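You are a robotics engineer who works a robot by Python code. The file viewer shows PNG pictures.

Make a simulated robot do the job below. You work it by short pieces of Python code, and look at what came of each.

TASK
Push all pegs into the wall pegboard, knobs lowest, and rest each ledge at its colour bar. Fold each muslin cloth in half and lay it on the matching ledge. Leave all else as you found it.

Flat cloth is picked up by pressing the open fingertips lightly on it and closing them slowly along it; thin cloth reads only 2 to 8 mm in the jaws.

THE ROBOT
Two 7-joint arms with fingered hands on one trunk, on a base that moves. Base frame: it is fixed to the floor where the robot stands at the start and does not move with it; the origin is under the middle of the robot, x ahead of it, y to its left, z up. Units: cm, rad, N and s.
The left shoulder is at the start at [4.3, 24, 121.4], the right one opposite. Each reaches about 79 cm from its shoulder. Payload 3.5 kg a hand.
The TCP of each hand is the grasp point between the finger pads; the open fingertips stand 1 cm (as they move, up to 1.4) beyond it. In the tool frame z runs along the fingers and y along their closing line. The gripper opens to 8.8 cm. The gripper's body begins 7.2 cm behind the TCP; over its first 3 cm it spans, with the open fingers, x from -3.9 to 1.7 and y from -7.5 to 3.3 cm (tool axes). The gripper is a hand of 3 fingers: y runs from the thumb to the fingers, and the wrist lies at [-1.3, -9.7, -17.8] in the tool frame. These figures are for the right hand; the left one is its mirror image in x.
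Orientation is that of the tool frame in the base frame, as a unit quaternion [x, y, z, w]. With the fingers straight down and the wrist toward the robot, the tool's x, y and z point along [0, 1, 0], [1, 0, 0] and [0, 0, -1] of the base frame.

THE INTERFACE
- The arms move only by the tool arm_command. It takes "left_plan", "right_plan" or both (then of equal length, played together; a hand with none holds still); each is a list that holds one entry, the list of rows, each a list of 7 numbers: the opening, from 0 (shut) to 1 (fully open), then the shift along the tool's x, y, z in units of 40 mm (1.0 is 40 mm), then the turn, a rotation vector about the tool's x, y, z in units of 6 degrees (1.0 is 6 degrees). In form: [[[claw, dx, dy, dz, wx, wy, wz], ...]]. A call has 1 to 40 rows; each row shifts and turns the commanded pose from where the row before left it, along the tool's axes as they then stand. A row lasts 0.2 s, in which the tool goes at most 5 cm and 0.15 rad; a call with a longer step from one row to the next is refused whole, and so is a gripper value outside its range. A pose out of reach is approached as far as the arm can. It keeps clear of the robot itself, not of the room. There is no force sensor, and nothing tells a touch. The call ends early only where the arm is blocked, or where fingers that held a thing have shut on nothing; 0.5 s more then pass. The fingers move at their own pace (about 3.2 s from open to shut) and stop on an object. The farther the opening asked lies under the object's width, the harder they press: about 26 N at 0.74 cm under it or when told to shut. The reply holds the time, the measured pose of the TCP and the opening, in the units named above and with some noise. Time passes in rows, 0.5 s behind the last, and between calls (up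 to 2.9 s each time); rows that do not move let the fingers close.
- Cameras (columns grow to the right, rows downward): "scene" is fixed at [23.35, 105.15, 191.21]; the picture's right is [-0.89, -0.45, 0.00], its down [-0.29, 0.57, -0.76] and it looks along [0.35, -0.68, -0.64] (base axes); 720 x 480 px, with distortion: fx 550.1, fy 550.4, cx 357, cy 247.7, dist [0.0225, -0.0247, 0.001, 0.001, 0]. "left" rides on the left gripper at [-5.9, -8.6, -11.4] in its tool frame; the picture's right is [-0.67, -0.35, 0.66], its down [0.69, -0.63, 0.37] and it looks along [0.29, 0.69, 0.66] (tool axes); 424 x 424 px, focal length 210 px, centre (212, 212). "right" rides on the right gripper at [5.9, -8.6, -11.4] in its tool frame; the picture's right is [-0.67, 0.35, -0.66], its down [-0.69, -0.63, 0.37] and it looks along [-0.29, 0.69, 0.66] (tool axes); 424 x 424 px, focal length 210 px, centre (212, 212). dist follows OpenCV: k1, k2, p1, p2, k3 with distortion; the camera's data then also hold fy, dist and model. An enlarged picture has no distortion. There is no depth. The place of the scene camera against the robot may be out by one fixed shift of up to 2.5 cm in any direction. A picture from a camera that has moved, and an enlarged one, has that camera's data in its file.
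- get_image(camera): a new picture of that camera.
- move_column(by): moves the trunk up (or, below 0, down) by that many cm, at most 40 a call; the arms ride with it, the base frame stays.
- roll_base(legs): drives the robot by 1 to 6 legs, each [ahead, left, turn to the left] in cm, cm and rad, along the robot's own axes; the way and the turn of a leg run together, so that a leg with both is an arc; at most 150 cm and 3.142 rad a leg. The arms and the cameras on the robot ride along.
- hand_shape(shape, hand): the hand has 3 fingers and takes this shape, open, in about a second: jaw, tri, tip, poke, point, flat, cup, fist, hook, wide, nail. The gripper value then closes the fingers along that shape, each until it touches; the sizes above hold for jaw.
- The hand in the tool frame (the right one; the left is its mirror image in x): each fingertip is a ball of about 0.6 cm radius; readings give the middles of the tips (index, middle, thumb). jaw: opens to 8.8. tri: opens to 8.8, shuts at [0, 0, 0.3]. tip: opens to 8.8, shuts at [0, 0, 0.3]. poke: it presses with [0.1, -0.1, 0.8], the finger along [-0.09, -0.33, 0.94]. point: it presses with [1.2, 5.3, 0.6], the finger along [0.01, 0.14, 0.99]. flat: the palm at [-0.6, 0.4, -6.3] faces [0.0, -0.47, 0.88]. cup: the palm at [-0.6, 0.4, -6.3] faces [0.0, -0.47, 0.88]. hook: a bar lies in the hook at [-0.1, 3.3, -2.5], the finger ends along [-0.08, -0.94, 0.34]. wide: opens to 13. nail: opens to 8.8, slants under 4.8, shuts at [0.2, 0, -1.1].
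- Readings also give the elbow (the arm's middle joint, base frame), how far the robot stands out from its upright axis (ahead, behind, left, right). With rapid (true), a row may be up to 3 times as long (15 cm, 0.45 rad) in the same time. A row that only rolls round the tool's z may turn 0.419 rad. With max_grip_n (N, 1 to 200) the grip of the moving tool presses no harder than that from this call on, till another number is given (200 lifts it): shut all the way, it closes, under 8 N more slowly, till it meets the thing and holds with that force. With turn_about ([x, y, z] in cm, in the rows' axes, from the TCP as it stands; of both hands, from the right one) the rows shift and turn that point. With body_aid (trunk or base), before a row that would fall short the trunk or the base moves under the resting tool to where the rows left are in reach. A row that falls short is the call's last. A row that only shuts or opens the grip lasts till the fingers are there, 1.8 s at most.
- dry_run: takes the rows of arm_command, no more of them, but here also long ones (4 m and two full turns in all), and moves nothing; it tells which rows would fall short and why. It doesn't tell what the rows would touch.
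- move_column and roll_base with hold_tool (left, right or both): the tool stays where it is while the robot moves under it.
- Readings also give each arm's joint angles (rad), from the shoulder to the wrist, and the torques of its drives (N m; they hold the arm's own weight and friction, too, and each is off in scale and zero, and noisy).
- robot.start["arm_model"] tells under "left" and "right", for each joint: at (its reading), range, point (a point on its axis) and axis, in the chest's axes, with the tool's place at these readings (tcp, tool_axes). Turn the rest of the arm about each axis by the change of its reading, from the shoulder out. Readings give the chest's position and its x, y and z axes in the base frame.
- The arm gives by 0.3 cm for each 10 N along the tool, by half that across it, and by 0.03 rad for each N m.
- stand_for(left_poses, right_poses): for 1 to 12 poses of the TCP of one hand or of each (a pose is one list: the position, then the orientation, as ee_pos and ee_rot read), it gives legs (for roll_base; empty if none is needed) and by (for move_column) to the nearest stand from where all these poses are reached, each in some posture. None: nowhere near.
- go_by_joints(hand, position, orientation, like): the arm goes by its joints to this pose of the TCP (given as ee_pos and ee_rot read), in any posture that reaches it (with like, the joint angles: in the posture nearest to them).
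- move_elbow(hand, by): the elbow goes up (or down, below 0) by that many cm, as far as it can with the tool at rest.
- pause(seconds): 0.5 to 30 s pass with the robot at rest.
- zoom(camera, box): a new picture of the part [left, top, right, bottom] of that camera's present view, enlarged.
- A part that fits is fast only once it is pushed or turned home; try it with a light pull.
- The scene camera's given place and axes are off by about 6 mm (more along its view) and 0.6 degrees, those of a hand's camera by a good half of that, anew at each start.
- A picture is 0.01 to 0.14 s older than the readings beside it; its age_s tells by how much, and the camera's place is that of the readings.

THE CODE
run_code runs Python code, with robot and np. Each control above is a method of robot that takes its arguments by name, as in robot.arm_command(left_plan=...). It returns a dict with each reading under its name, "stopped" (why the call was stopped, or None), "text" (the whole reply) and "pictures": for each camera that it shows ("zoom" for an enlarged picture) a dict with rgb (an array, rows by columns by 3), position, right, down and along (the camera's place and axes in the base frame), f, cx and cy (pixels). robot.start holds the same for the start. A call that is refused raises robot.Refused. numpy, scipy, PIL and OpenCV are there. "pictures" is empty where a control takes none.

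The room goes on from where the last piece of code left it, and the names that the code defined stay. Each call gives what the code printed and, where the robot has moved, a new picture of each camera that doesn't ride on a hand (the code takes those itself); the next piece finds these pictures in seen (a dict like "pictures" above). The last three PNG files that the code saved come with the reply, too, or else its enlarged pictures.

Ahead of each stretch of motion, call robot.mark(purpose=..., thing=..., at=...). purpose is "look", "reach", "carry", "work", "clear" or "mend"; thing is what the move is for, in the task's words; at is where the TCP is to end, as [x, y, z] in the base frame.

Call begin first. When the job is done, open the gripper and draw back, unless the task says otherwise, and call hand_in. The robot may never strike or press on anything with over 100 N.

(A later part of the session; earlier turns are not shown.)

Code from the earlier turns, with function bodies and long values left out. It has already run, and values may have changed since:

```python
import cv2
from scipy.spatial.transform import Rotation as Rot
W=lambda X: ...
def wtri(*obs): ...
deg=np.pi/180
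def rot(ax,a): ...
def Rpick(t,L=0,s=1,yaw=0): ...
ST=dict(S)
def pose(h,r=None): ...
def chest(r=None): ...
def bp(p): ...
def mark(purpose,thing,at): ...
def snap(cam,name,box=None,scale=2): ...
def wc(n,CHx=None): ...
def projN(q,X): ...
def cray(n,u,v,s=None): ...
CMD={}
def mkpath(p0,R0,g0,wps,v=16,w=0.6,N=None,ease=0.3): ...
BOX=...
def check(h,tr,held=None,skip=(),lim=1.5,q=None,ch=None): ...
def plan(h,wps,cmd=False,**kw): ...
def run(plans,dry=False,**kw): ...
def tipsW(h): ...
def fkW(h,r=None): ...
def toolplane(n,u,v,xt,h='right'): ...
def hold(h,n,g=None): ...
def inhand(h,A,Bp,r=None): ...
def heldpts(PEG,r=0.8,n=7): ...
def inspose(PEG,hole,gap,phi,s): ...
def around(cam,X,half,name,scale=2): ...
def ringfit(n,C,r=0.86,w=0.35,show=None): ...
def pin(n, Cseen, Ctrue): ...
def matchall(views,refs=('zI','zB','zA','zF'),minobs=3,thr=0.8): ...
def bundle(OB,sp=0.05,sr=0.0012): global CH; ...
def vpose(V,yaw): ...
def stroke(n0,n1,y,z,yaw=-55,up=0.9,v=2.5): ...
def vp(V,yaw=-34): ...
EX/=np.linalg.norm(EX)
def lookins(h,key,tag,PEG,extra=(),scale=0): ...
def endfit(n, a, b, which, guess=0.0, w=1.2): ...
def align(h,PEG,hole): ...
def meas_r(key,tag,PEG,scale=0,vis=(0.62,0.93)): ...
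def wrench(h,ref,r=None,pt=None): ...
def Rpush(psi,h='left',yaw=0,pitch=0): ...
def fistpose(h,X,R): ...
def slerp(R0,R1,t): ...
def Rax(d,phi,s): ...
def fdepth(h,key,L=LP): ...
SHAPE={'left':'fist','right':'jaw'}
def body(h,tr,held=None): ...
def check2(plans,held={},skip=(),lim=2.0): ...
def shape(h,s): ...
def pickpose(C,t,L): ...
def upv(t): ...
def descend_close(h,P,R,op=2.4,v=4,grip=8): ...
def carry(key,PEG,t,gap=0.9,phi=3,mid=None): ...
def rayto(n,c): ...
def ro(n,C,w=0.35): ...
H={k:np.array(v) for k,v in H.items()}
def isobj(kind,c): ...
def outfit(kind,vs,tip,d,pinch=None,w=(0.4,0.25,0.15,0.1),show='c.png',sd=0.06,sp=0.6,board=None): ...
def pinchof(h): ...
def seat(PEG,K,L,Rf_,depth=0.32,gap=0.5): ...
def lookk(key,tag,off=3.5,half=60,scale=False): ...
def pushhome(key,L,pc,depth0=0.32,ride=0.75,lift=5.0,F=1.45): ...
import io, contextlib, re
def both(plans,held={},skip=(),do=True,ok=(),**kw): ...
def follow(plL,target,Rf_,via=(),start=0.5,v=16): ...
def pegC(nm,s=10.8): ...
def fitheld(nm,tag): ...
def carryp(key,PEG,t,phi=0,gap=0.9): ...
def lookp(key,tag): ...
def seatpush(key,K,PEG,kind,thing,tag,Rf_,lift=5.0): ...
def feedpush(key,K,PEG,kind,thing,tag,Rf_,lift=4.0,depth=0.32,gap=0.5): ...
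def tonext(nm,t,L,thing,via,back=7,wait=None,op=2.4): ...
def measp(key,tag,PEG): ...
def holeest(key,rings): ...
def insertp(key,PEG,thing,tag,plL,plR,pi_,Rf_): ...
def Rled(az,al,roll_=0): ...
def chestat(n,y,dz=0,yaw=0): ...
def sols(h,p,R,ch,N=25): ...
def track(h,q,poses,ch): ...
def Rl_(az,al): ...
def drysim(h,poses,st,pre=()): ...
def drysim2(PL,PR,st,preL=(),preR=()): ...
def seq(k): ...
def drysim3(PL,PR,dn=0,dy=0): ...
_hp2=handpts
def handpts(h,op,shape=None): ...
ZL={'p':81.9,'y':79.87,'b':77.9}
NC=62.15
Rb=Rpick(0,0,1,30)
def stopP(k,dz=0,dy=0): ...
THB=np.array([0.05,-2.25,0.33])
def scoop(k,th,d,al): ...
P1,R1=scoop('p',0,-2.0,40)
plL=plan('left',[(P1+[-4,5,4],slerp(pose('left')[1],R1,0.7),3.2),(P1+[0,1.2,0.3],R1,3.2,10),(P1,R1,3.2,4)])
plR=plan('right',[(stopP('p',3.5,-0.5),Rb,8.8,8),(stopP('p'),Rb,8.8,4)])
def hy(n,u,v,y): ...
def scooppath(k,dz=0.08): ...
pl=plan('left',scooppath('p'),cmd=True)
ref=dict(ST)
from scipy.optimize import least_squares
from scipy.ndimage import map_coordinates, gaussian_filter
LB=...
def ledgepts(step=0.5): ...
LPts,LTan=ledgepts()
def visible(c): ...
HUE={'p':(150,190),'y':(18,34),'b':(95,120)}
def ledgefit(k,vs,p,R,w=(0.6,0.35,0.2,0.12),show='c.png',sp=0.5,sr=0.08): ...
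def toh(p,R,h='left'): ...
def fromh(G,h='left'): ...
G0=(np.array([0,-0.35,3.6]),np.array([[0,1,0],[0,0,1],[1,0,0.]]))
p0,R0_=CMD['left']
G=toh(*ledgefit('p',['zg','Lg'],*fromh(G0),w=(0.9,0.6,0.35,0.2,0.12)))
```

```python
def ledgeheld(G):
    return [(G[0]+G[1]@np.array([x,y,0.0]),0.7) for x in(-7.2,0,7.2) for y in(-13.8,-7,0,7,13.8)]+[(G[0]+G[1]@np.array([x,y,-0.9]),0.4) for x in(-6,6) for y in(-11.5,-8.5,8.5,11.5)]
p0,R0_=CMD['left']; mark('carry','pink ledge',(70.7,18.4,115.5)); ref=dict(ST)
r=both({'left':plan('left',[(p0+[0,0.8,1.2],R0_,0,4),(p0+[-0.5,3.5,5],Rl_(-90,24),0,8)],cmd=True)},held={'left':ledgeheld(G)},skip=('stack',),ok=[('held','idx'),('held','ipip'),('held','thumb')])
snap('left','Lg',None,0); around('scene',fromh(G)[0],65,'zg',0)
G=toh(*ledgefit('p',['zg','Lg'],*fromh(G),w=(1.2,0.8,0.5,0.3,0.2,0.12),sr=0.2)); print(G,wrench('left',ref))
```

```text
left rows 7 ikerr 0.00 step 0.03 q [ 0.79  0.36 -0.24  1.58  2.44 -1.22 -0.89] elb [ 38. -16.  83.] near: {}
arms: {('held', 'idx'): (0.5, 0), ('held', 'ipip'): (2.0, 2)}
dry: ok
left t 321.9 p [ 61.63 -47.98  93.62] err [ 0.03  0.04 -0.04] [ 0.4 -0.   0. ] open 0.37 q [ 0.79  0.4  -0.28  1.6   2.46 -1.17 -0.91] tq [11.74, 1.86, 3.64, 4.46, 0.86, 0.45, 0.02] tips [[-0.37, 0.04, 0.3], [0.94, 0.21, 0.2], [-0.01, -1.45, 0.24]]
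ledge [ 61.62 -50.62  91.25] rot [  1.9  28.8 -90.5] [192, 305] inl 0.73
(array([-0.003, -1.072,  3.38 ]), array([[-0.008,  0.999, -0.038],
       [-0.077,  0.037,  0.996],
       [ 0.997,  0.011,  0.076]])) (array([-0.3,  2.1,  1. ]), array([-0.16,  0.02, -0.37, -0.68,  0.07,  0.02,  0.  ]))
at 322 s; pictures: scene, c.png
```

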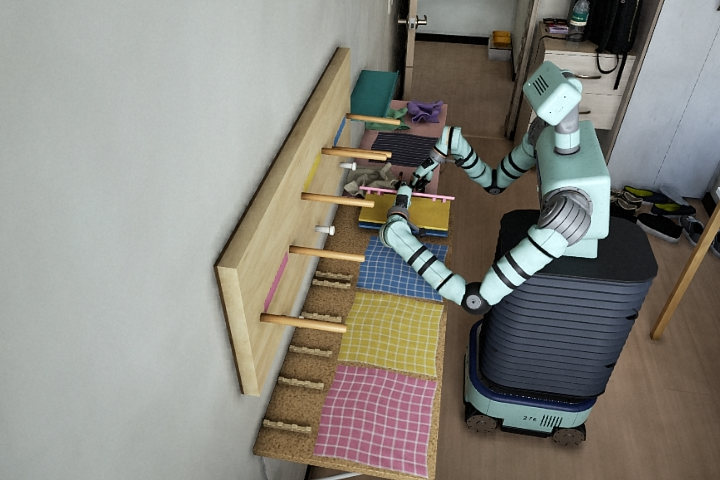

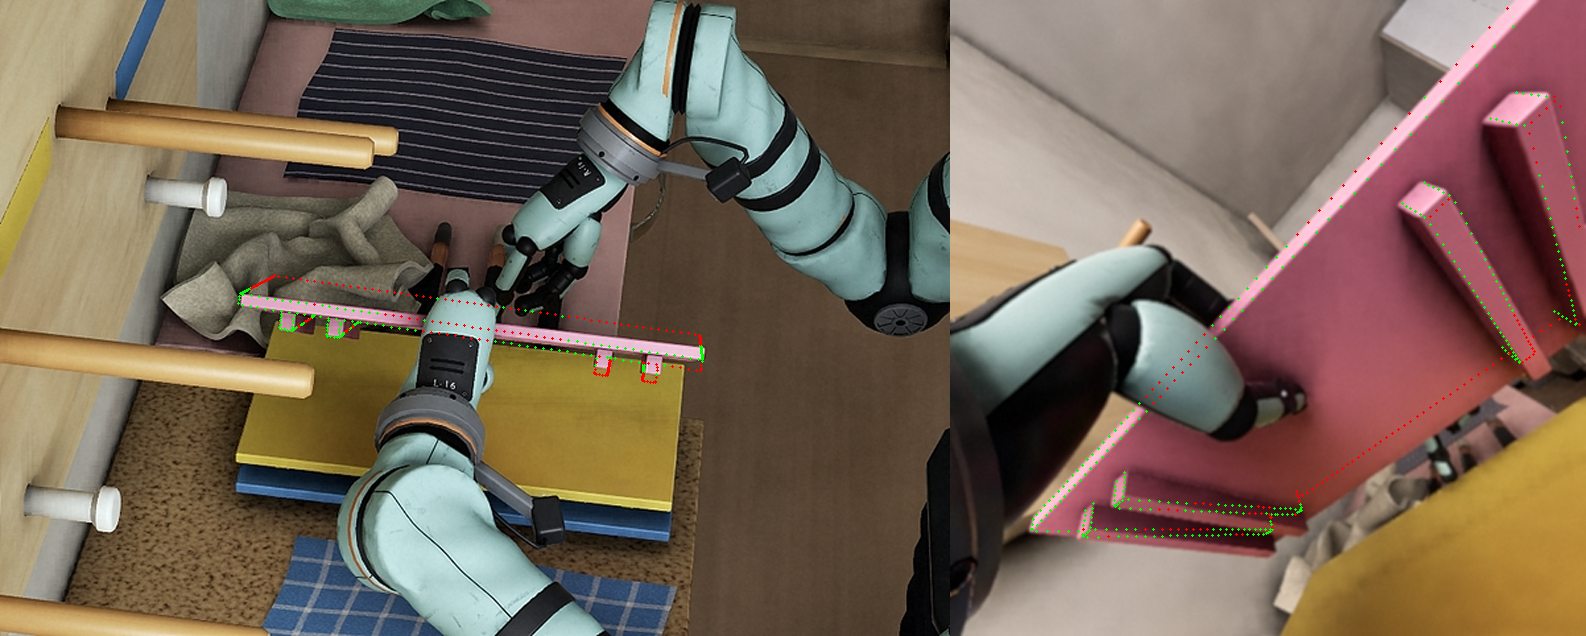

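```python
LB=[((-7.9,-14.5,0),(7.9,14.5,0.78))]+[((-6.4,min(s*a,s*b),-1.2),(6.4,max(s*a,s*b),0)) for s in(1,-1) for a,b in((8.1,8.9),(11.1,11.9))]
LPts,LTan=ledgepts()
def droopG(G,a):
    c=tipsW('left')[2]; p,R=pose('left'); c=R.T@(c-p)+[0,0.7,0]; Q=rot('x',a*deg); return c+Q@(G[0]-c),Q@G[1]
def multifit(k,vs,G,angs=(-4,0,4,8,12,16)):
    best=None
    for a in angs:
        buf=io.StringIO()
        with contextlib.redirect_stdout(buf): r=ledgefit(k,vs,*fromh(droopG(G,a)),w=(0.7,0.4,0.25,0.12),show=None,sr=0.15)
        s=buf.getvalue(); n=sum(eval(re.search(r'\[[\d, ]+\] inl',s).group(0)[:-4]))*float(s.split('inl')[1])
        if best is None or n>best[0]: best=(n,r,a)
    G=toh(*ledgefit(k,vs,*best[1],w=(0.25,0.15,0.1))); print('start',best[2],'score',round(best[0]),'G',G[0],'droop %.1f'%np.degrees(np.arcsin(-G[1][1,0]))); return G
G=multifit('p',['zg','Lg'],G)
```

```text
ledge [ 61.67 -50.48  90.69] rot [  1.1  34.9 -89.2] [420, 400] inl 0.87
start 8 score 716 G [ 0.043 -1.64   3.485] droop 10.5
at 322 s; pictures: c.png
```

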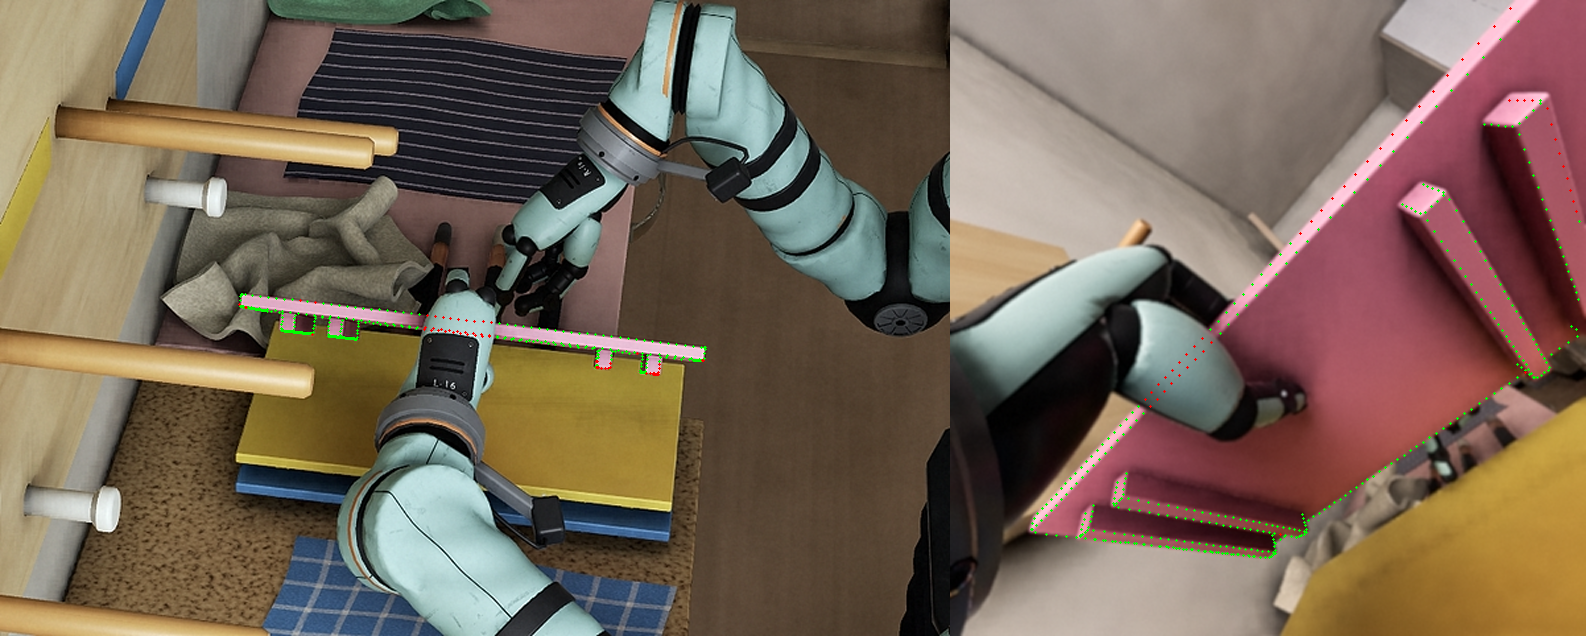

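```python
def RL(az,pit): return rot('z',az*deg)@rot('y',pit*deg)
def handfor(G,p,R): A=R@G[1].T; return np.array(p,float)-A@G[0],A
YAW=np.degrees(np.arctan2(-(H['pL'][0]-H['bR'][0]),H['pL'][1]-H['bR'][1])); print(YAW)
LT={k:(H[k+'L']+H[k+'R'])/2+[-8.1,0,0.8] for k in'pyb'}; print(LT)
Ga=droopG(G,3)
way=[((60,-38,98),RL(-75,28)),((56,-12,104),RL(-38,18)),((54,11,113),RL(-6,4)),((57.5,18,119.5),RL(0,-2)),(LT['p']+[-4,0,3.8],RL(0,0))]
pl=plan('left',[(*handfor(Ga,*w),0) for w in way[:-1]]+[(*handfor(Ga,*way[-1]),0,10)],cmd=True,v=18,w=0.5)
for a in(0,13): both({'left':pl},held={'left':ledgeheld(droopG(G,a))},do=False)
print(drysim3([handfor(Ga,*w) for w in way]+[handfor(Ga,LT['p'],RL(0,0)),handfor(droopG(G,13),LT['p'],RL(0,0))],[pose('right')]))
```

```text
-0.22777385417394894
{'p': array([ 74.165,  18.395, 114.875]), 'y': array([ 74.045, -13.11 , 120.825]), 'b': array([ 73.92, -44.6 , 114.8 ])}
left rows 29 ikerr 0.00 step 0.13 q [ 0.97  0.8   1.09  1.11  2.26 -1.03 -1.23] elb [39. -3. 94.] near: {}
arms: {}
dry: ok
left rows 29 ikerr 0.00 step 0.13 q [ 0.97  0.8   1.09  1.11  2.26 -1.03 -1.23] elb [39. -3. 94.] near: {('held', 'stack'): (0.82, 0)}
arms: {}
dry: ok
ok
at 322 s; pictures: scene
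```

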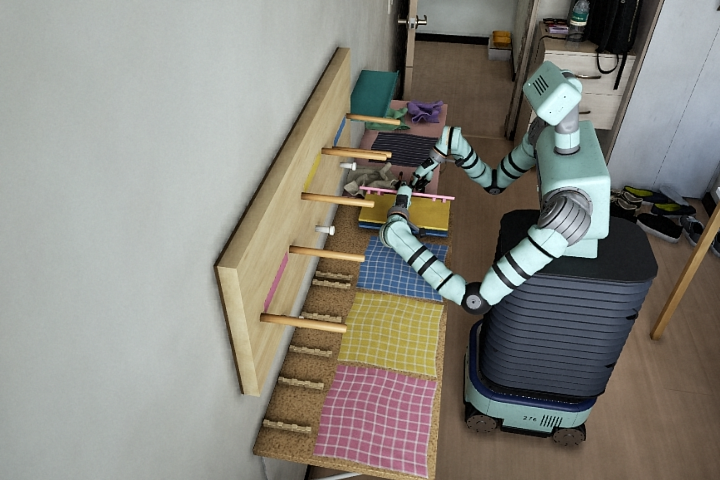

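```python
r=both({'left':pl},held={'left':ledgeheld(Ga)})
snap('left','Lg',None,0); around('scene',fromh(G)[0],70,'zg',0)
G=multifit('p',['zg','Lg'],G,angs=(-2,2,6,10,14))
```

```text
left rows 29 ikerr 0.00 step 0.13 q [ 0.97  0.8   1.09  1.11  2.26 -1.03 -1.23] elb [39. -3. 94.] near: {}
arms: {}
dry: ok
left t 328.8 p [ 66.28  18.33 119.6 ] err [-0.12 -0.08 -0.03] [-0.2  0.1  0.1] open 0.33 q [ 0.85  0.86  0.95  1.14  2.44 -0.88 -1.34] tq [9.52, 11.74, -0.1, 5.52, 0.55, 0.12, -0.02] tips [[-0.39, 0.0, 0.2], [0.91, 0.01, 0.16], [0.04, -1.55, 0.17]]
ledge [ 70.01  18.22 118.64] rot [ 2.2 -1.6 -0.8] [235, 341] inl 0.86
start -2 score 492 G [-0.058 -1.8    3.397] droop 11.8
at 329 s; pictures: scene, c.png
```

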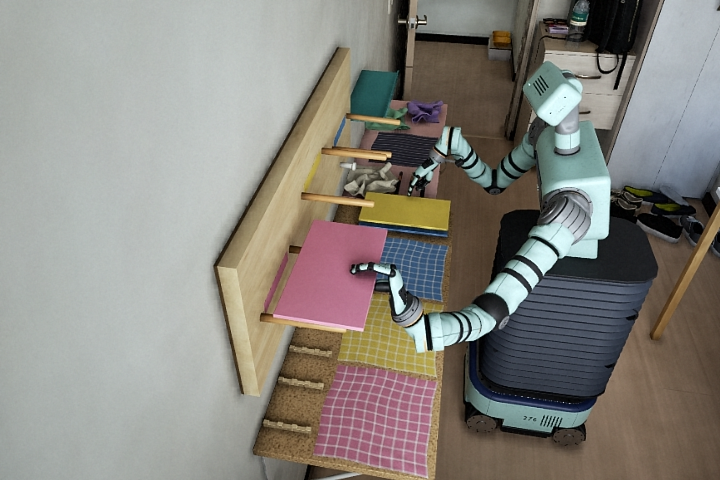

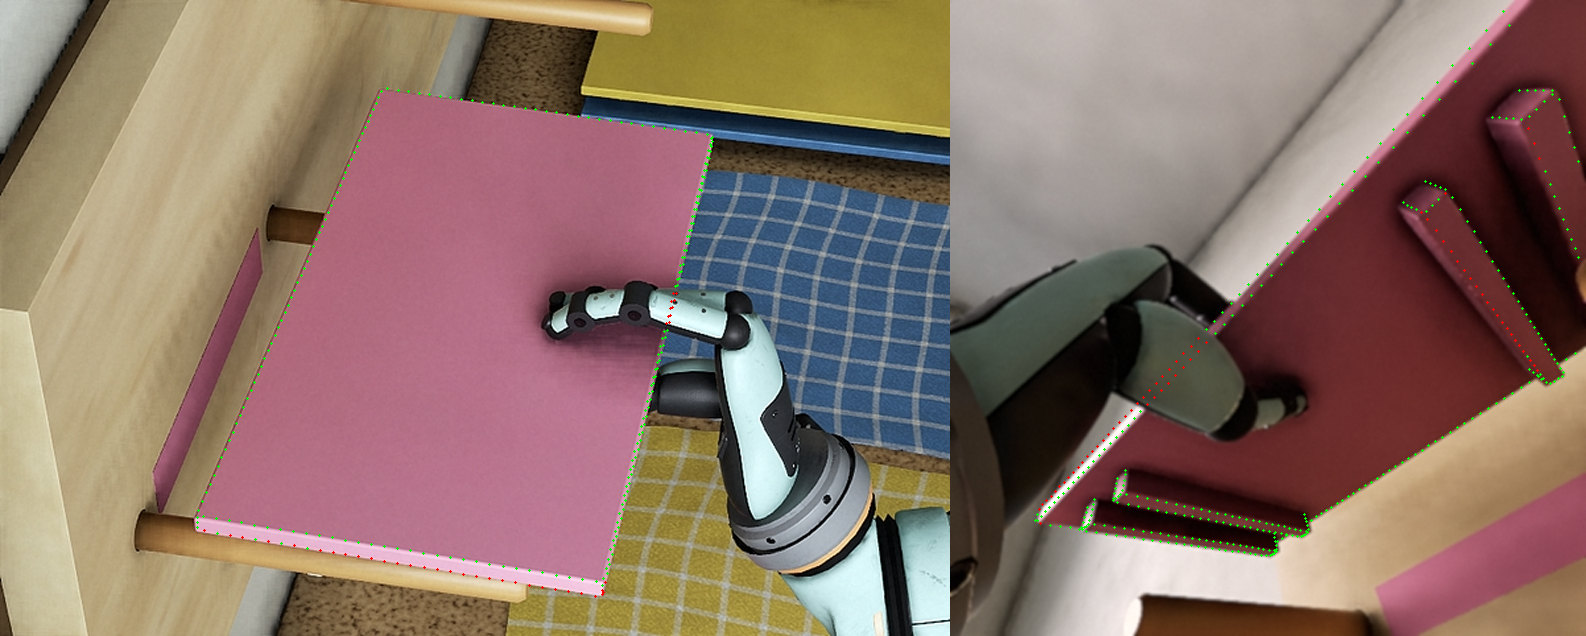

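```python
def setdown(k,G,thing):
    T=LT[k]+[0.02,0.02,0]; R=RL(-0.23,0)
    w=[(*handfor(G,T+[-0.6,0,2.1],R),0,6),(*handfor(G,T+[-0.15,0,1.0],R),0,3),(*handfor(G,T+[0,0,0.0],R),0,2)]
    pl=plan('left',w,w=0.15); mark('carry',thing,w[-1][0]); ref=dict(ST)
    r=both({'left':pl})
    snap('left','Lg',None,0); around('scene',T,70,'zg',0)
    p,R=ledgefit(k,['zg','Lg'],*fromh(G),w=(0.5,0.3,0.2,0.1)); print('off',p-T,wrench('left',ref)[0]); return p,R
p,R=setdown('p',G,'pink ledge')
```

```text
left rows 10 ikerr 0.00 step 0.04 q [ 1.    0.79  1.05  0.96  2.33 -1.01 -1.39] elb [40. -4. 94.] near: {}
arms: {}
dry: ok
left t 331.1 p [ 70.5   18.57 115.96] err [0.01 0.05 0.02] [ 0.2 -0.1 -0.3] open 0.33 q [ 0.95  0.82  0.96  0.96  2.45 -0.96 -1.45] tq [9.99, 10.8, -0.46, 5.93, 0.55, -0.04, 0.03] tips [[-0.57, -0.15, 0.22], [0.91, 0.01, 0.16], [0.04, -1.55, 0.17]]
ledge [ 74.26  18.44 114.89] rot [ 1.1 -0.4 -0.5] [236, 302] inl 0.86
off [0.076 0.026 0.012] [ 0.5 -1.2  0.3]
at 331 s; pictures: scene, c.png
```

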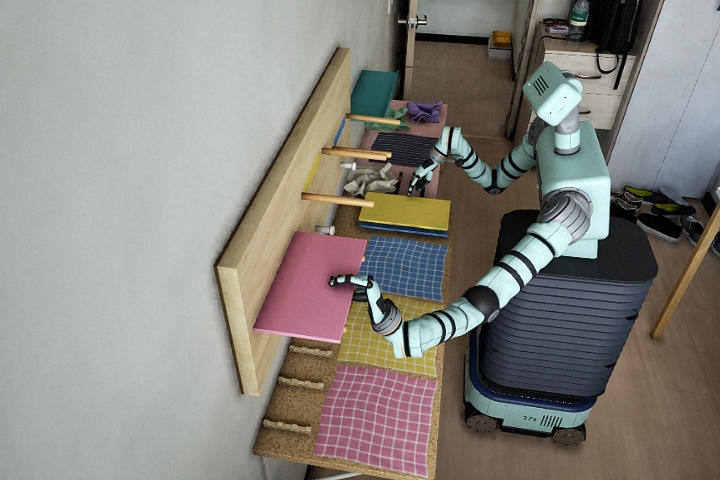

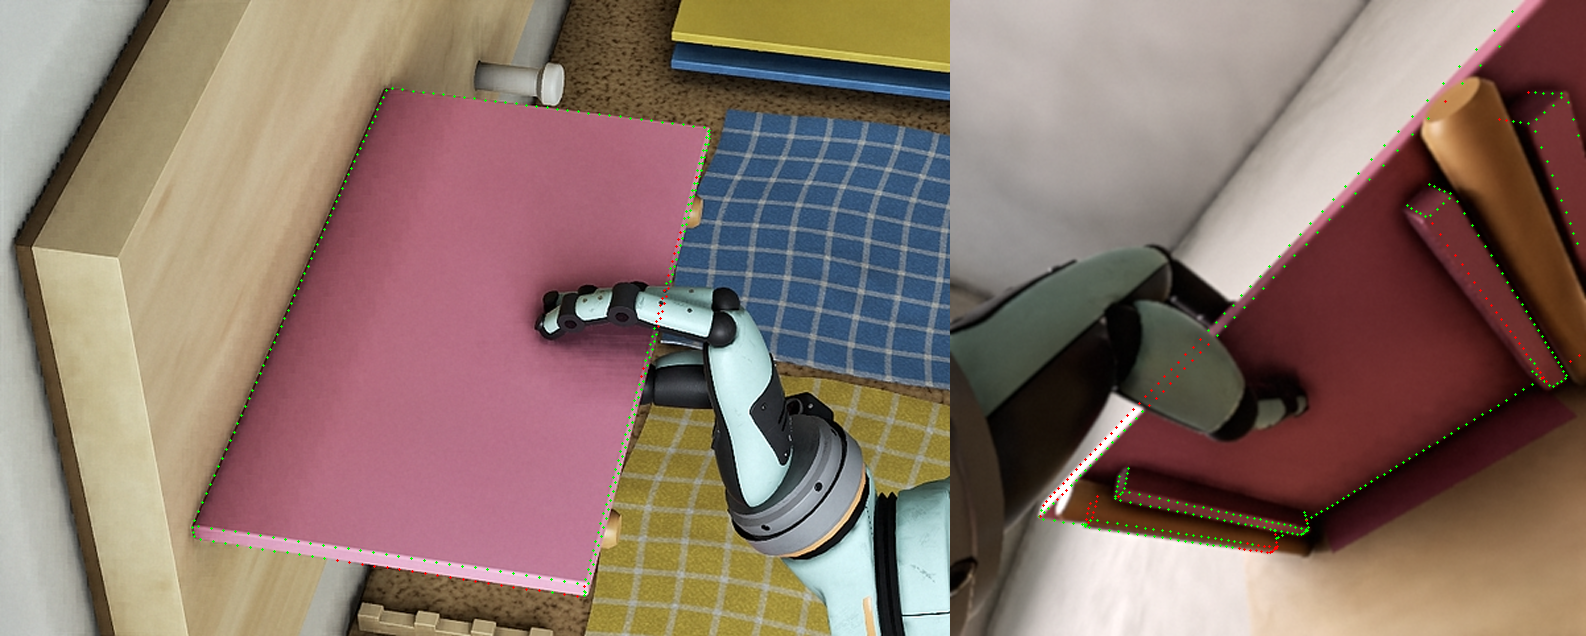

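```python
def letgo_next(k,mid):
    p0,R0_=CMD['left']; P1,R1=scoop(k,0,-2.0,40); op=3.3
    hold=[(p0,R0_,op/8.8)]*2
    tr=mkpath(p0,R0_,op/8.8,[(p0+[-3,0,-0.2],R0_,op,8),(p0+[-8,0,-0.4],R0_,op,12)]+[(p,R,op) for p,R in mid]+[(P1+[-2,7,6],Rl_(-85,36),op),(P1+[0,1.4,0.5],R1,op,10),(P1+[0,0,0.08],R1,op,4)],v=20,w=0.6)
    pr,Rr_=CMD['right']; trR=mkpath(pr,Rr_,1,[(stopP(k,0,0.05),Rb,8.8,3)]); n=len(tr)-len(trR)-3
    return {'left':(p0,R0_,hold+tr),'right':(pr,Rr_,[(pr,Rr_,1.)]*n+trR)},P1
def ledgebox(k): T=LT[k]; BOX['L'+k]=(list(T+[-7.9,-14.5,0]),list(T+[7.9,14.5,0.8]))
ledgebox('p'); BOX['stack']=([47.4,-61.35,78.1],[76.7,-45.5,81.9])
pls,P1=letgo_next('y',[((57,3,106),Rl_(-25,8)),((57,-20,96),Rl_(-62,25))])
mark('clear','pink ledge',CMD['left'][0]-8*EX)
r=both(pls,ok=[('thumb','Lp'),('idx','Lp'),('mid','Lp'),('idx','stack')],do=False)
```

```text
left rows 31 ikerr 0.00 step 0.11 q [ 0.71  0.26 -0.1   1.46  2.22 -1.58 -0.78] elb [ 36. -18.  81.] near: {('thb', 'Lp'): (1.0, 0), ('thip', 'Lp'): (0.5, 0), ('thumb', 'Lp'): (-0.52, 0), ('idx', 'Lp'): (0.87, 0), ('mid', 'Lp'): (0.8, 0), ('fore', 'table'): (-0.01, 30)}
right rows 26 ikerr 0.00 step 0.03 q [ 0.5   0.51 -0.08  2.23  1.33 -2.04  0.78] elb [ 31. -84.  81.] near: {('idx', 'stack'): (0.1, 25)}
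arms: {}
dry: ok
at 331 s; pictures: scene
```

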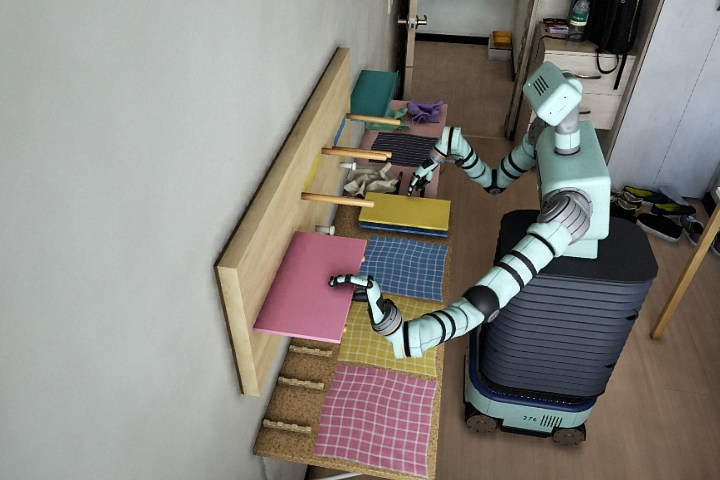

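```python
def letgo_next(k,mid):
    p0,R0_=CMD['left']; P1,R1=scoop(k,0,-2.0,42); op=3.3
    hold=[(p0,R0_,op/8.8)]*2
    tr=mkpath(p0,R0_,op/8.8,[(p0+[-3,0,-0.2],R0_,op,8),(p0+[-8,0,-0.4],R0_,op,12)]+[(p,R,op) for p,R in mid]+[(P1+[-0.5,3,3.5],R1,op,14)],v=20,w=0.6)
    pr,Rr_=CMD['right']; trR=mkpath(pr,Rr_,1,[(stopP(k,0,0.05),Rb,8.8,3)]); n=len(tr)-len(trR)-1
    return {'left':(p0,R0_,hold+tr),'right':(pr,Rr_,[(pr,Rr_,1.)]*n+trR)},P1
pls,P1=letgo_next('y',[((57,3,106),Rl_(-25,8)),((57,-20,96),Rl_(-62,25))])
r=both(pls,ok=[('thumb','Lp'),('idx','Lp'),('mid','Lp'),('idx','stack')])
print(W(np.array(ST['left_elbow'])),W(np.array(ST['right_elbow'])),chest()[0])
around('scene',LT['p'],70,'zg',0); ledgefit('p',['zg'],LT['p'],RL(0,0),w=(0.5,0.3,0.15,0.1),sp=0.1,sr=0.02)
check('left',plan('left',[(P1,scoop('y',0,-2,42)[1],3.3)])[2],lim=3)
```

```text
left rows 29 ikerr 0.00 step 0.11 q [ 0.72  0.36 -0.08  1.57  2.26 -1.6  -0.65] elb [ 36. -15.  82.] near: {('thb', 'Lp'): (1.0, 0), ('thip', 'Lp'): (0.5, 0), ('thumb', 'Lp'): (-0.52, 0), ('idx', 'Lp'): (0.87, 0), ('mid', 'Lp'): (0.8, 0)}
right rows 26 ikerr 0.00 step 0.03 q [ 0.5   0.51 -0.08  2.23  1.33 -2.04  0.78] elb [ 31. -84.  81.] near: {('idx', 'stack'): (0.1, 25)}
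arms: {}
dry: ok
left t 339.2 p [ 61.75 -41.58  85.64] err [ 0.15  0.18 -0.3 ] [0.1 0.  0.1] open 3.51 q [ 0.74  0.51 -0.24  1.56  2.36 -1.42 -0.78] tq [10.57, 4.2, 3.4, 4.37, 0.42, 0.35, 0.04] tips [[-0.47, 2.17, 0.39], [0.97, 2.17, 0.28], [-0.01, -2.37, 0.27]]
right t 339.2 p [ 57.72 -65.64  81.74] err [0.08 0.06 1.15] [ 1.9 -2.2 -0.4] open 0.0 q [ 0.5   0.33  0.04  2.26  1.33 -2.18  0.72] tq [-3.65, 2.51, -3.29, -4.32, -0.26, -3.12, -0.33] tips [[1.15, 5.66, -0.2], [-0.78, -0.61, -4.97], [1.49, 2.6, -2.31]]
[ 36.939 -11.888  83.7  ] [ 30.174 -79.347  78.8  ] [ 14.605 -46.949 106.69 ]
ledge [ 73.91  19.54 115.62] rot [ 1.2 -2.3  0.1] [266] inl 0.95
left rows 3 ikerr 0.00 step 0.05 q [ 0.75  0.4  -0.27  1.45  2.29 -1.41 -0.87] elb [ 37. -15.  83.] near: {('fore', 'table'): (1.0, 2), ('thumb', 'table'): (2.06, 2), ('thumb', 'stack'): (1.56, 2), ('idx', 'stack'): (1.52, 2), ('mid', 'stack'): (1.52, 2), ('thip', 'table'): (2.32, 2), ('thip', 'stack'): (2.9, 2), ('idip', 'stack'): (2.82, 2)}
at 339 s; pictures: scene, c.png
```

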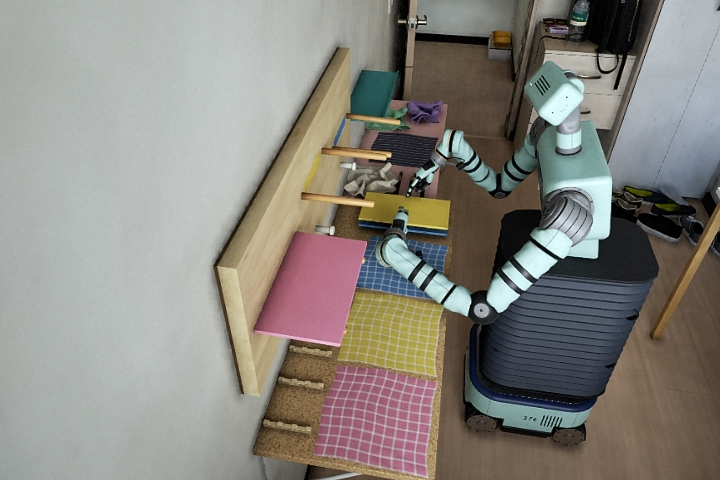

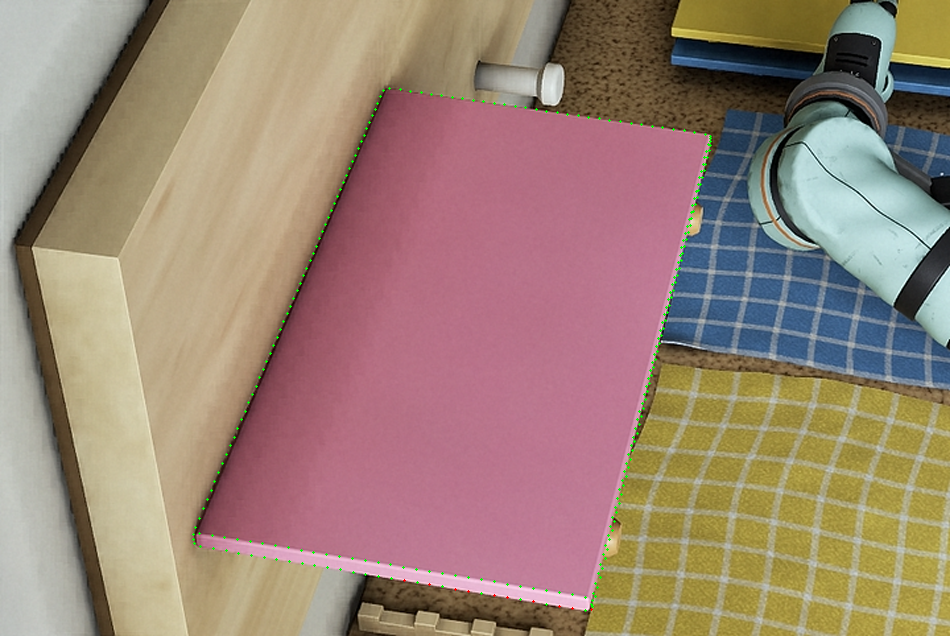

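```python
print(tipsW('right'),wrench('right',ref)[0])
around('right',(61.7,-61.5,81.5),60,'Rs2',2); snap('right','Rs3'); snap('scene','zst',[375,160,450,210],1.5)
pr,Rr_=pose('right'); mark('mend','yellow ledge',pr+[0,0,0.6])
run({'right':plan('right',[(pr+[0,0,0.6],Rb,8.8,4)])}); print(tipsW('right'),wrench('right',ref)[0])
```

```text
[[ 62.056 -61.857  82.234]
 [ 57.379 -66.784  86.666]
 [ 59.149 -63.14   84.191]] [ -6.9  -3.4 -29.9]
right t 340.3 p [ 57.79 -65.84  81.35] err [ 0.07 -0.2  -0.99] [-1.5  1.8 -0.4] open 8.07 q [ 0.55  0.38 -0.01  2.22  1.41 -2.3   0.84] tq [4.75, 2.19, -0.59, 1.7, 0.57, 0.13, -0.02] tips [[0.72, 2.8, 0.41], [-0.78, -0.61, -4.97], [1.61, 2.5, -2.19]]
[[ 59.856 -63.846  80.823]
 [ 57.803 -66.692  86.346]
 [ 59.237 -63.152  83.426]] [-1.8  2.1 -7.5]
at 340 s; pictures: scene, Rs2.png, Rs3.png, zst.png
```

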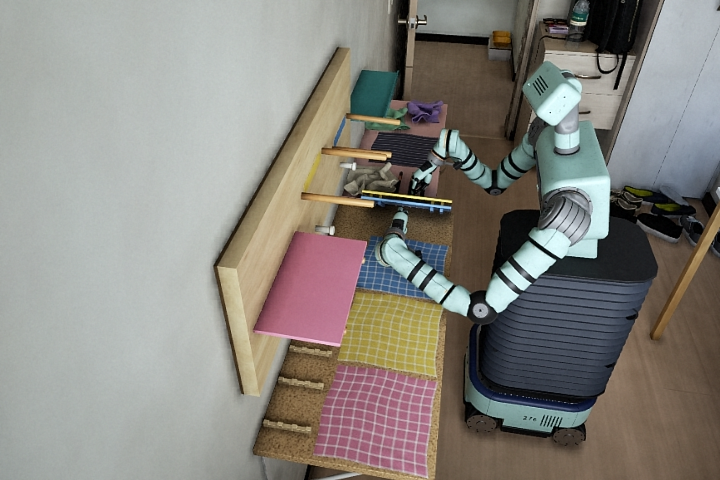

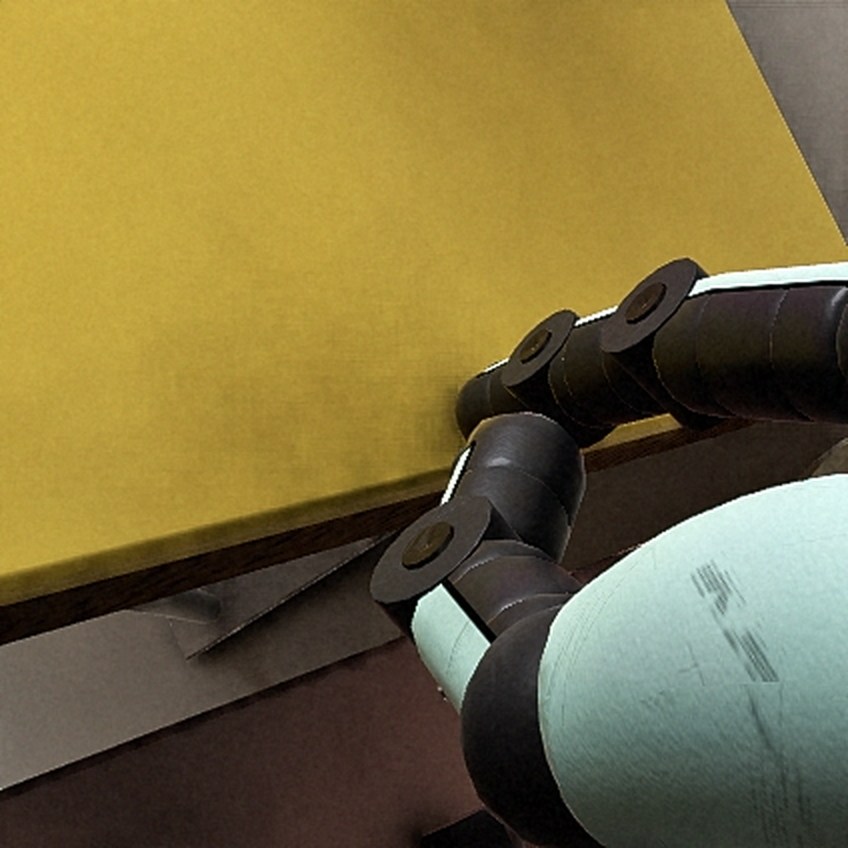

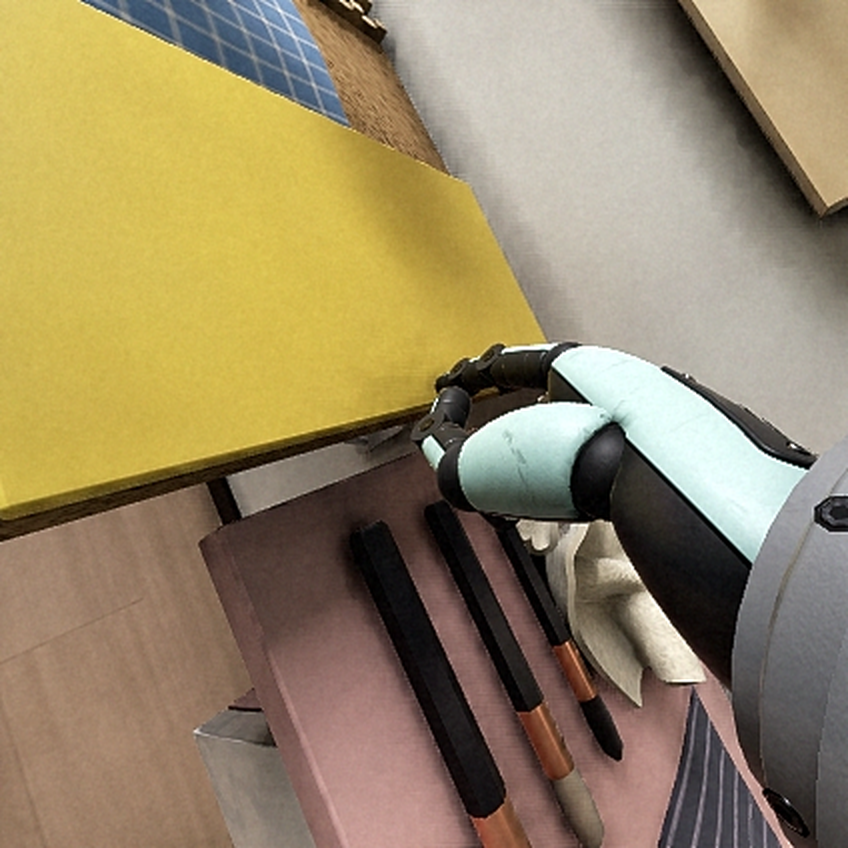

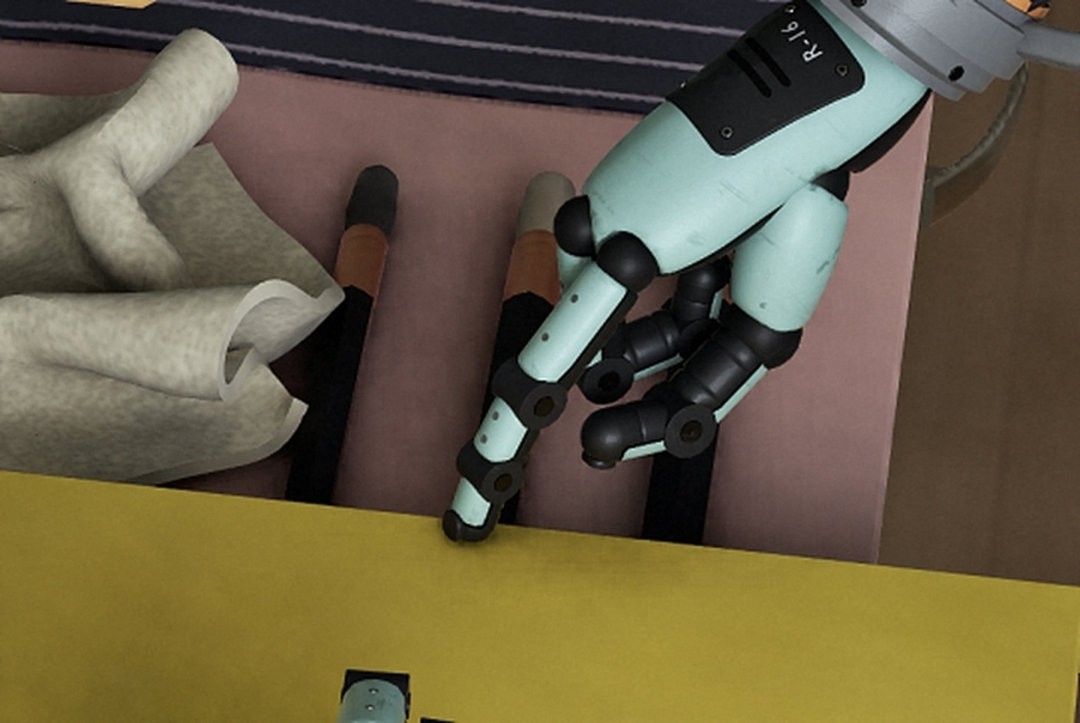

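```python
snap('right','Rt'); snap('left','Lt'); snap('scene','zt',[335,160,470,250],1.5); print(tipsW('right'),tipsW('left'),ST['right_joint torques'])
```

```text
[[ 59.856 -63.846  80.823]
 [ 57.803 -66.692  86.346]
 [ 59.237 -63.152  83.426]] [[ 61.436 -43.414  86.981]
 [ 62.876 -43.331  87.051]
 [ 61.882 -40.282  83.69 ]] [4.75, 2.19, -0.59, 1.7, 0.57, 0.13, -0.02]
at 340 s; pictures: Rt.png, Lt.png, zt.png
```

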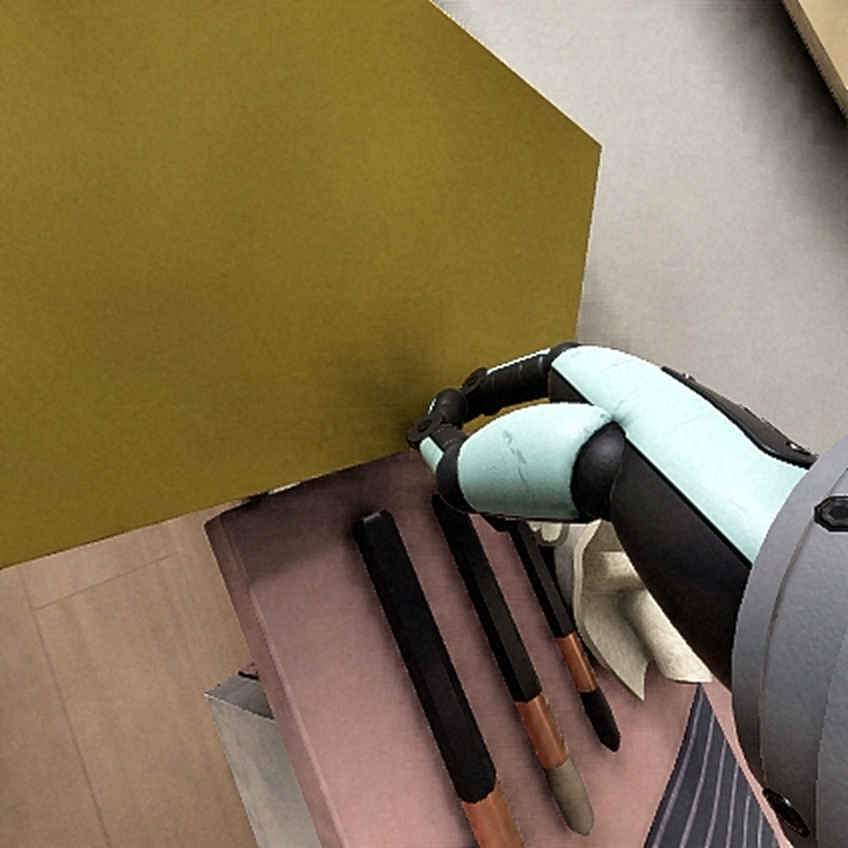

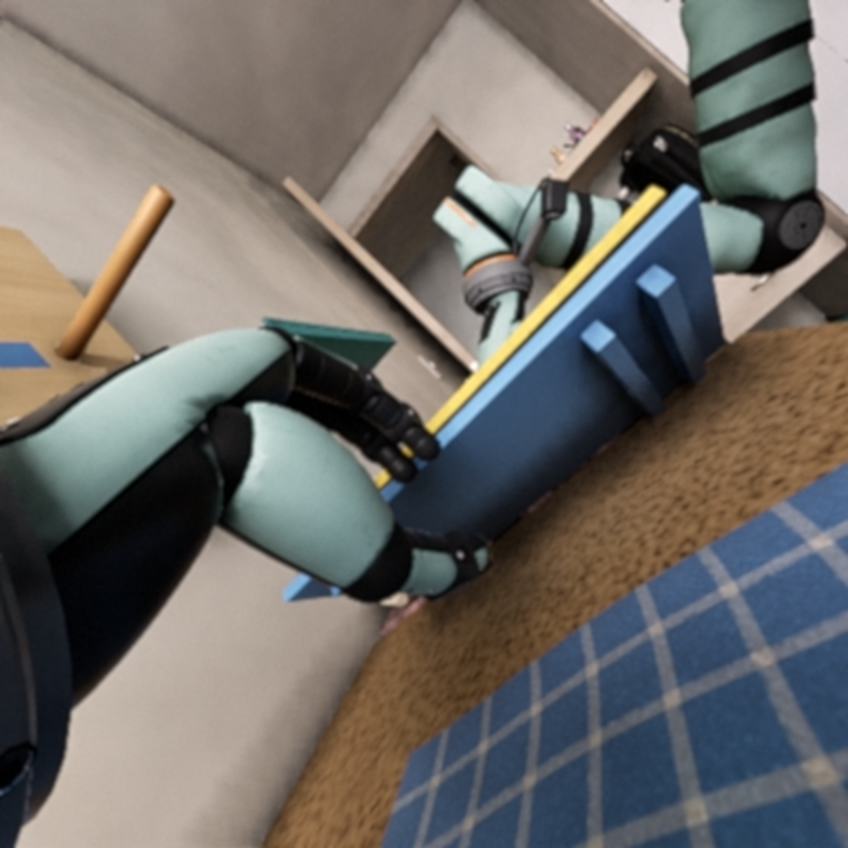

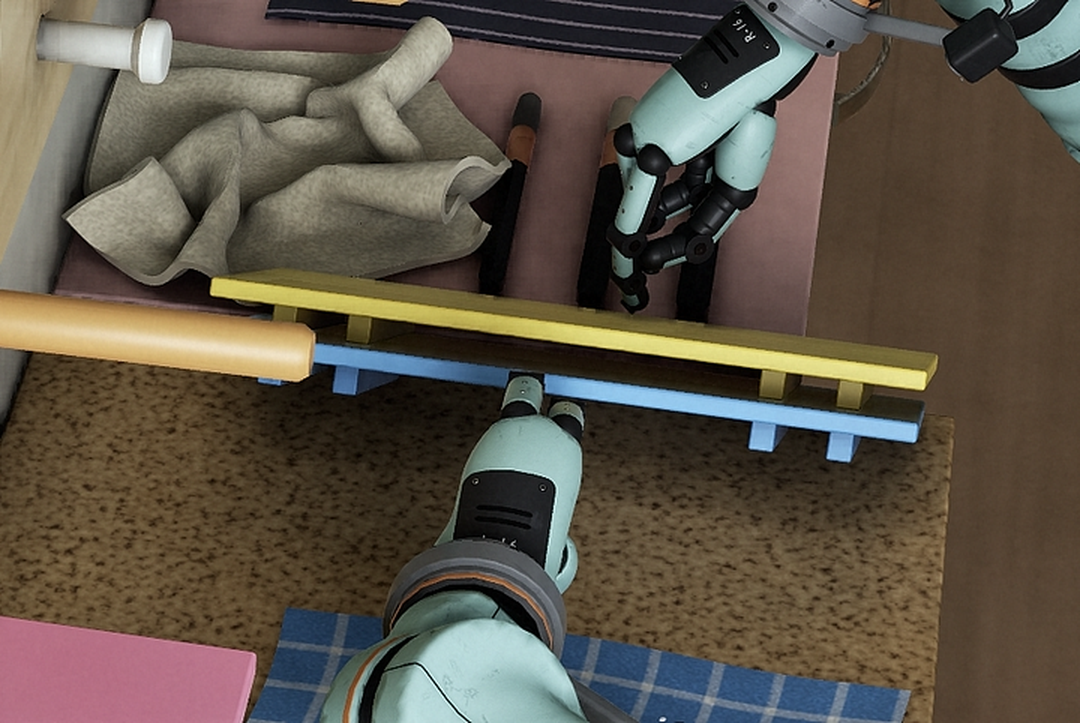

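```python
Y1=wtri(('zt',926,388),('Lt',665,193)); B1=wtri(('zt',917,440),('Lt',700,195)); print(Y1,B1)
def first(x): return np.array(x[0] if isinstance(x,tuple) else x)
out={}
for k,Cn in(('y',first(Y1)),('b',first(B1))):
    best=None
    for th in(28,31,34,37):
        R=RL(-90,th); p=Cn-R@np.array([-7.9,-14.5,0]); buf=io.StringIO()
        with contextlib.redirect_stdout(buf): r=ledgefit(k,['zt','Lt','Rt'] if k=='y' else ['zt','Lt'],p,R,w=(0.6,0.4,0.25,0.12),show=None)
        s=buf.getvalue(); print(k,th,s,end=''); n=sum(eval(re.search(r'\[[\d, ]+\] inl',s).group(0)[:-4]))*float(s.split('inl')[1])
        if best is None or n>best[0]: best=(n,r)
    out[k]=ledgefit(k,['zt','Lt','Rt'] if k=='y' else ['zt','Lt'],*best[1],w=(0.2,0.1),show='c%s.png'%k)
    p,R=out[k]
    for nm,x in(('left bot',(-7.9,0,0)),('left top',(-7.9,0,0.78)),('right bot',(7.9,0,0)),('right top',(7.9,0,0.78)),('rib r near',(6.4,-10,-1.2)),('rib r far',(6.4,10,-1.2)),('rib l',(-6.4,0,-1.2))): print('   ',nm,p+R@np.array(x))
```

```text
(array([ 47.568, -49.462,  87.792]), [0.02, 0.02]) (array([ 47.684, -47.431,  86.688]), [0.05, 0.05])
y 28 ledge [ 61.68 -56.87  83.38] rot [ -0.7  32.4 -93.7] [415, 73, 90] inl 0.88
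y 31 ledge [ 61.69 -56.86  83.38] rot [ -0.7  32.5 -93.6] [412, 73, 94] inl 0.87
y 34 ledge [ 62.02 -56.5   83.18] rot [  1.4  35.1 -90.2] [390, 63, 68] inl 0.79
y 37 ledge [ 61.98 -55.96  83.05] rot [ -0.7  35.5 -90.7] [267, 73, 8] inl 0.88
ledge [ 61.67 -56.87  83.38] rot [ -0.7  32.5 -93.7] [416, 73, 91] inl 0.87
    left bot [ 62.101 -50.222  87.618]
    left top [ 62.084 -50.64   88.276]
    right bot [ 61.241 -63.526  79.139]
    right top [ 61.224 -63.945  79.797]
    rib r near [ 51.366 -61.043  79.041]
    rib r far [ 71.331 -62.196  78.823]
    rib l [ 62.046 -50.841  85.801]
b 28 ledge [ 61.9  -55.01  83.17] rot [  0.1  26.4 -92.5] [168, 279] inl 0.85
b 31 ledge [ 61.93 -54.55  82.47] rot [  0.   32.4 -92.5] [261, 309] inl 0.88
b 34 ledge [ 62.04 -54.27  82.11] rot [  0.3  35.9 -92.3] [274, 236] inl 0.85
b 37 ledge [ 61.99 -54.27  82.07] rot [  0.2  36.2 -92.1] [326, 233] inl 0.87
ledge [ 61.91 -54.56  82.47] rot [ -0.1  32.3 -92.6] [259, 312] inl 0.88
    left bot [ 62.216 -47.896  86.694]
    left top [ 62.198 -48.313  87.353]
    right bot [ 61.614 -61.232  78.243]
    right top [ 61.596 -61.649  78.902]
    rib r near [ 51.708 -58.881  78.043]
    rib r far [ 71.689 -59.768  78.02 ]
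    rib l [ 62.186 -48.521  84.878]
at 340 s; pictures: cb.png
```

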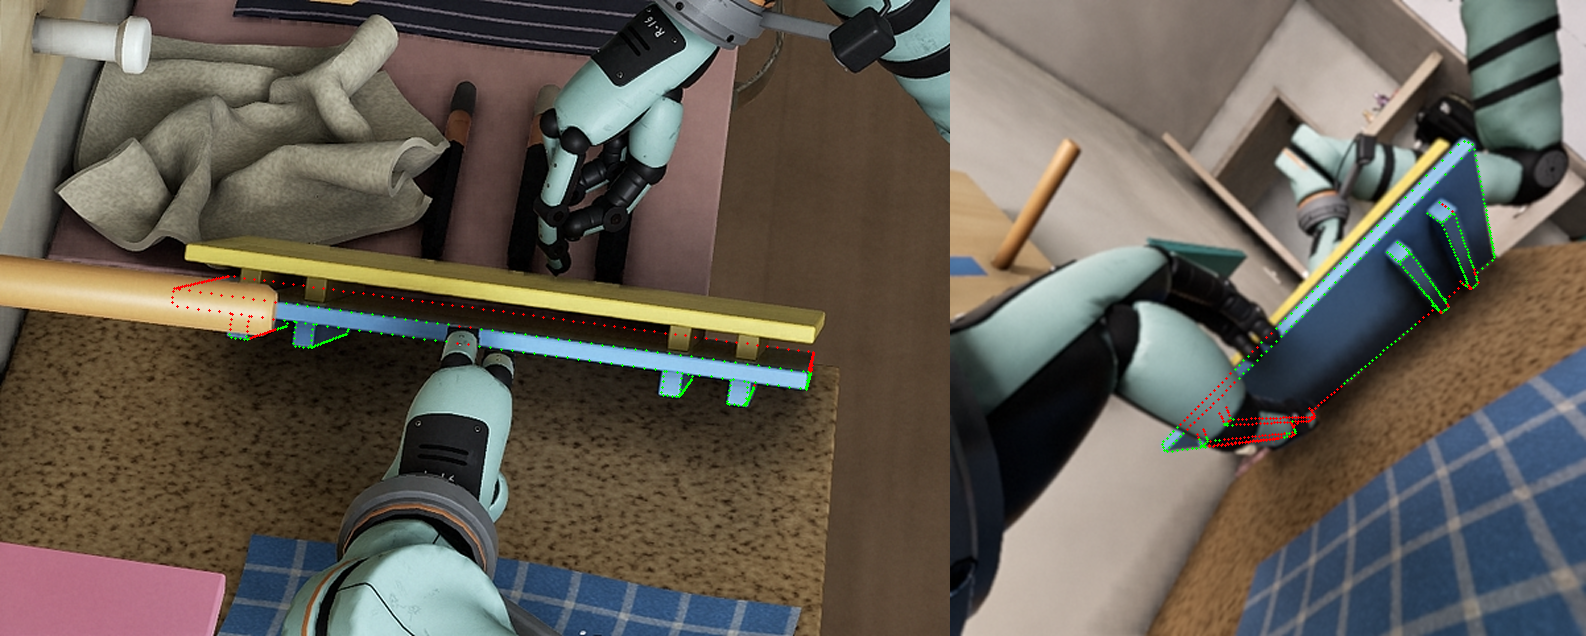

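```python
pr,Rr_=pose('right'); mark('mend','yellow ledge',pr+[0,0.7,2.3])
tr=mkpath(pr,Rr_,1,[(pr+[0,0.35,0.8],Rr_,8.8,1.0),(pr+[0,0.7,1.7],Rr_,8.8,1.0),(pr+[0,0.7,2.3],Rr_,8.8,1.5)])
run({'right':(pr,Rr_,tr)}); print(tipsW('right'),wrench('right',ref)[0])
snap('right','Rt'); snap('left','Lt'); snap('scene','zt',[335,160,470,250],1.5)
```

```text
right t 343.3 p [ 57.69 -65.04  83.43] err [-0.1   0.1  -0.22] [-0.6  0.8  0.6] open 0.0 q [ 0.62  0.42 -0.04  2.24  1.53 -2.4   0.99] tq [8.51, 3.6, 2.2, 2.92, 0.06, 0.15, 0.11] tips [[1.17, 5.2, -0.03], [-0.78, -0.61, -4.97], [1.53, 2.6, -2.14]]
[[ 61.591 -61.414  83.155]
 [ 57.778 -65.838  88.434]
 [ 59.259 -62.333  85.406]] [-0.3 -0.8  1.5]
at 343 s; pictures: scene, Rt.png, Lt.png, zt.png
```

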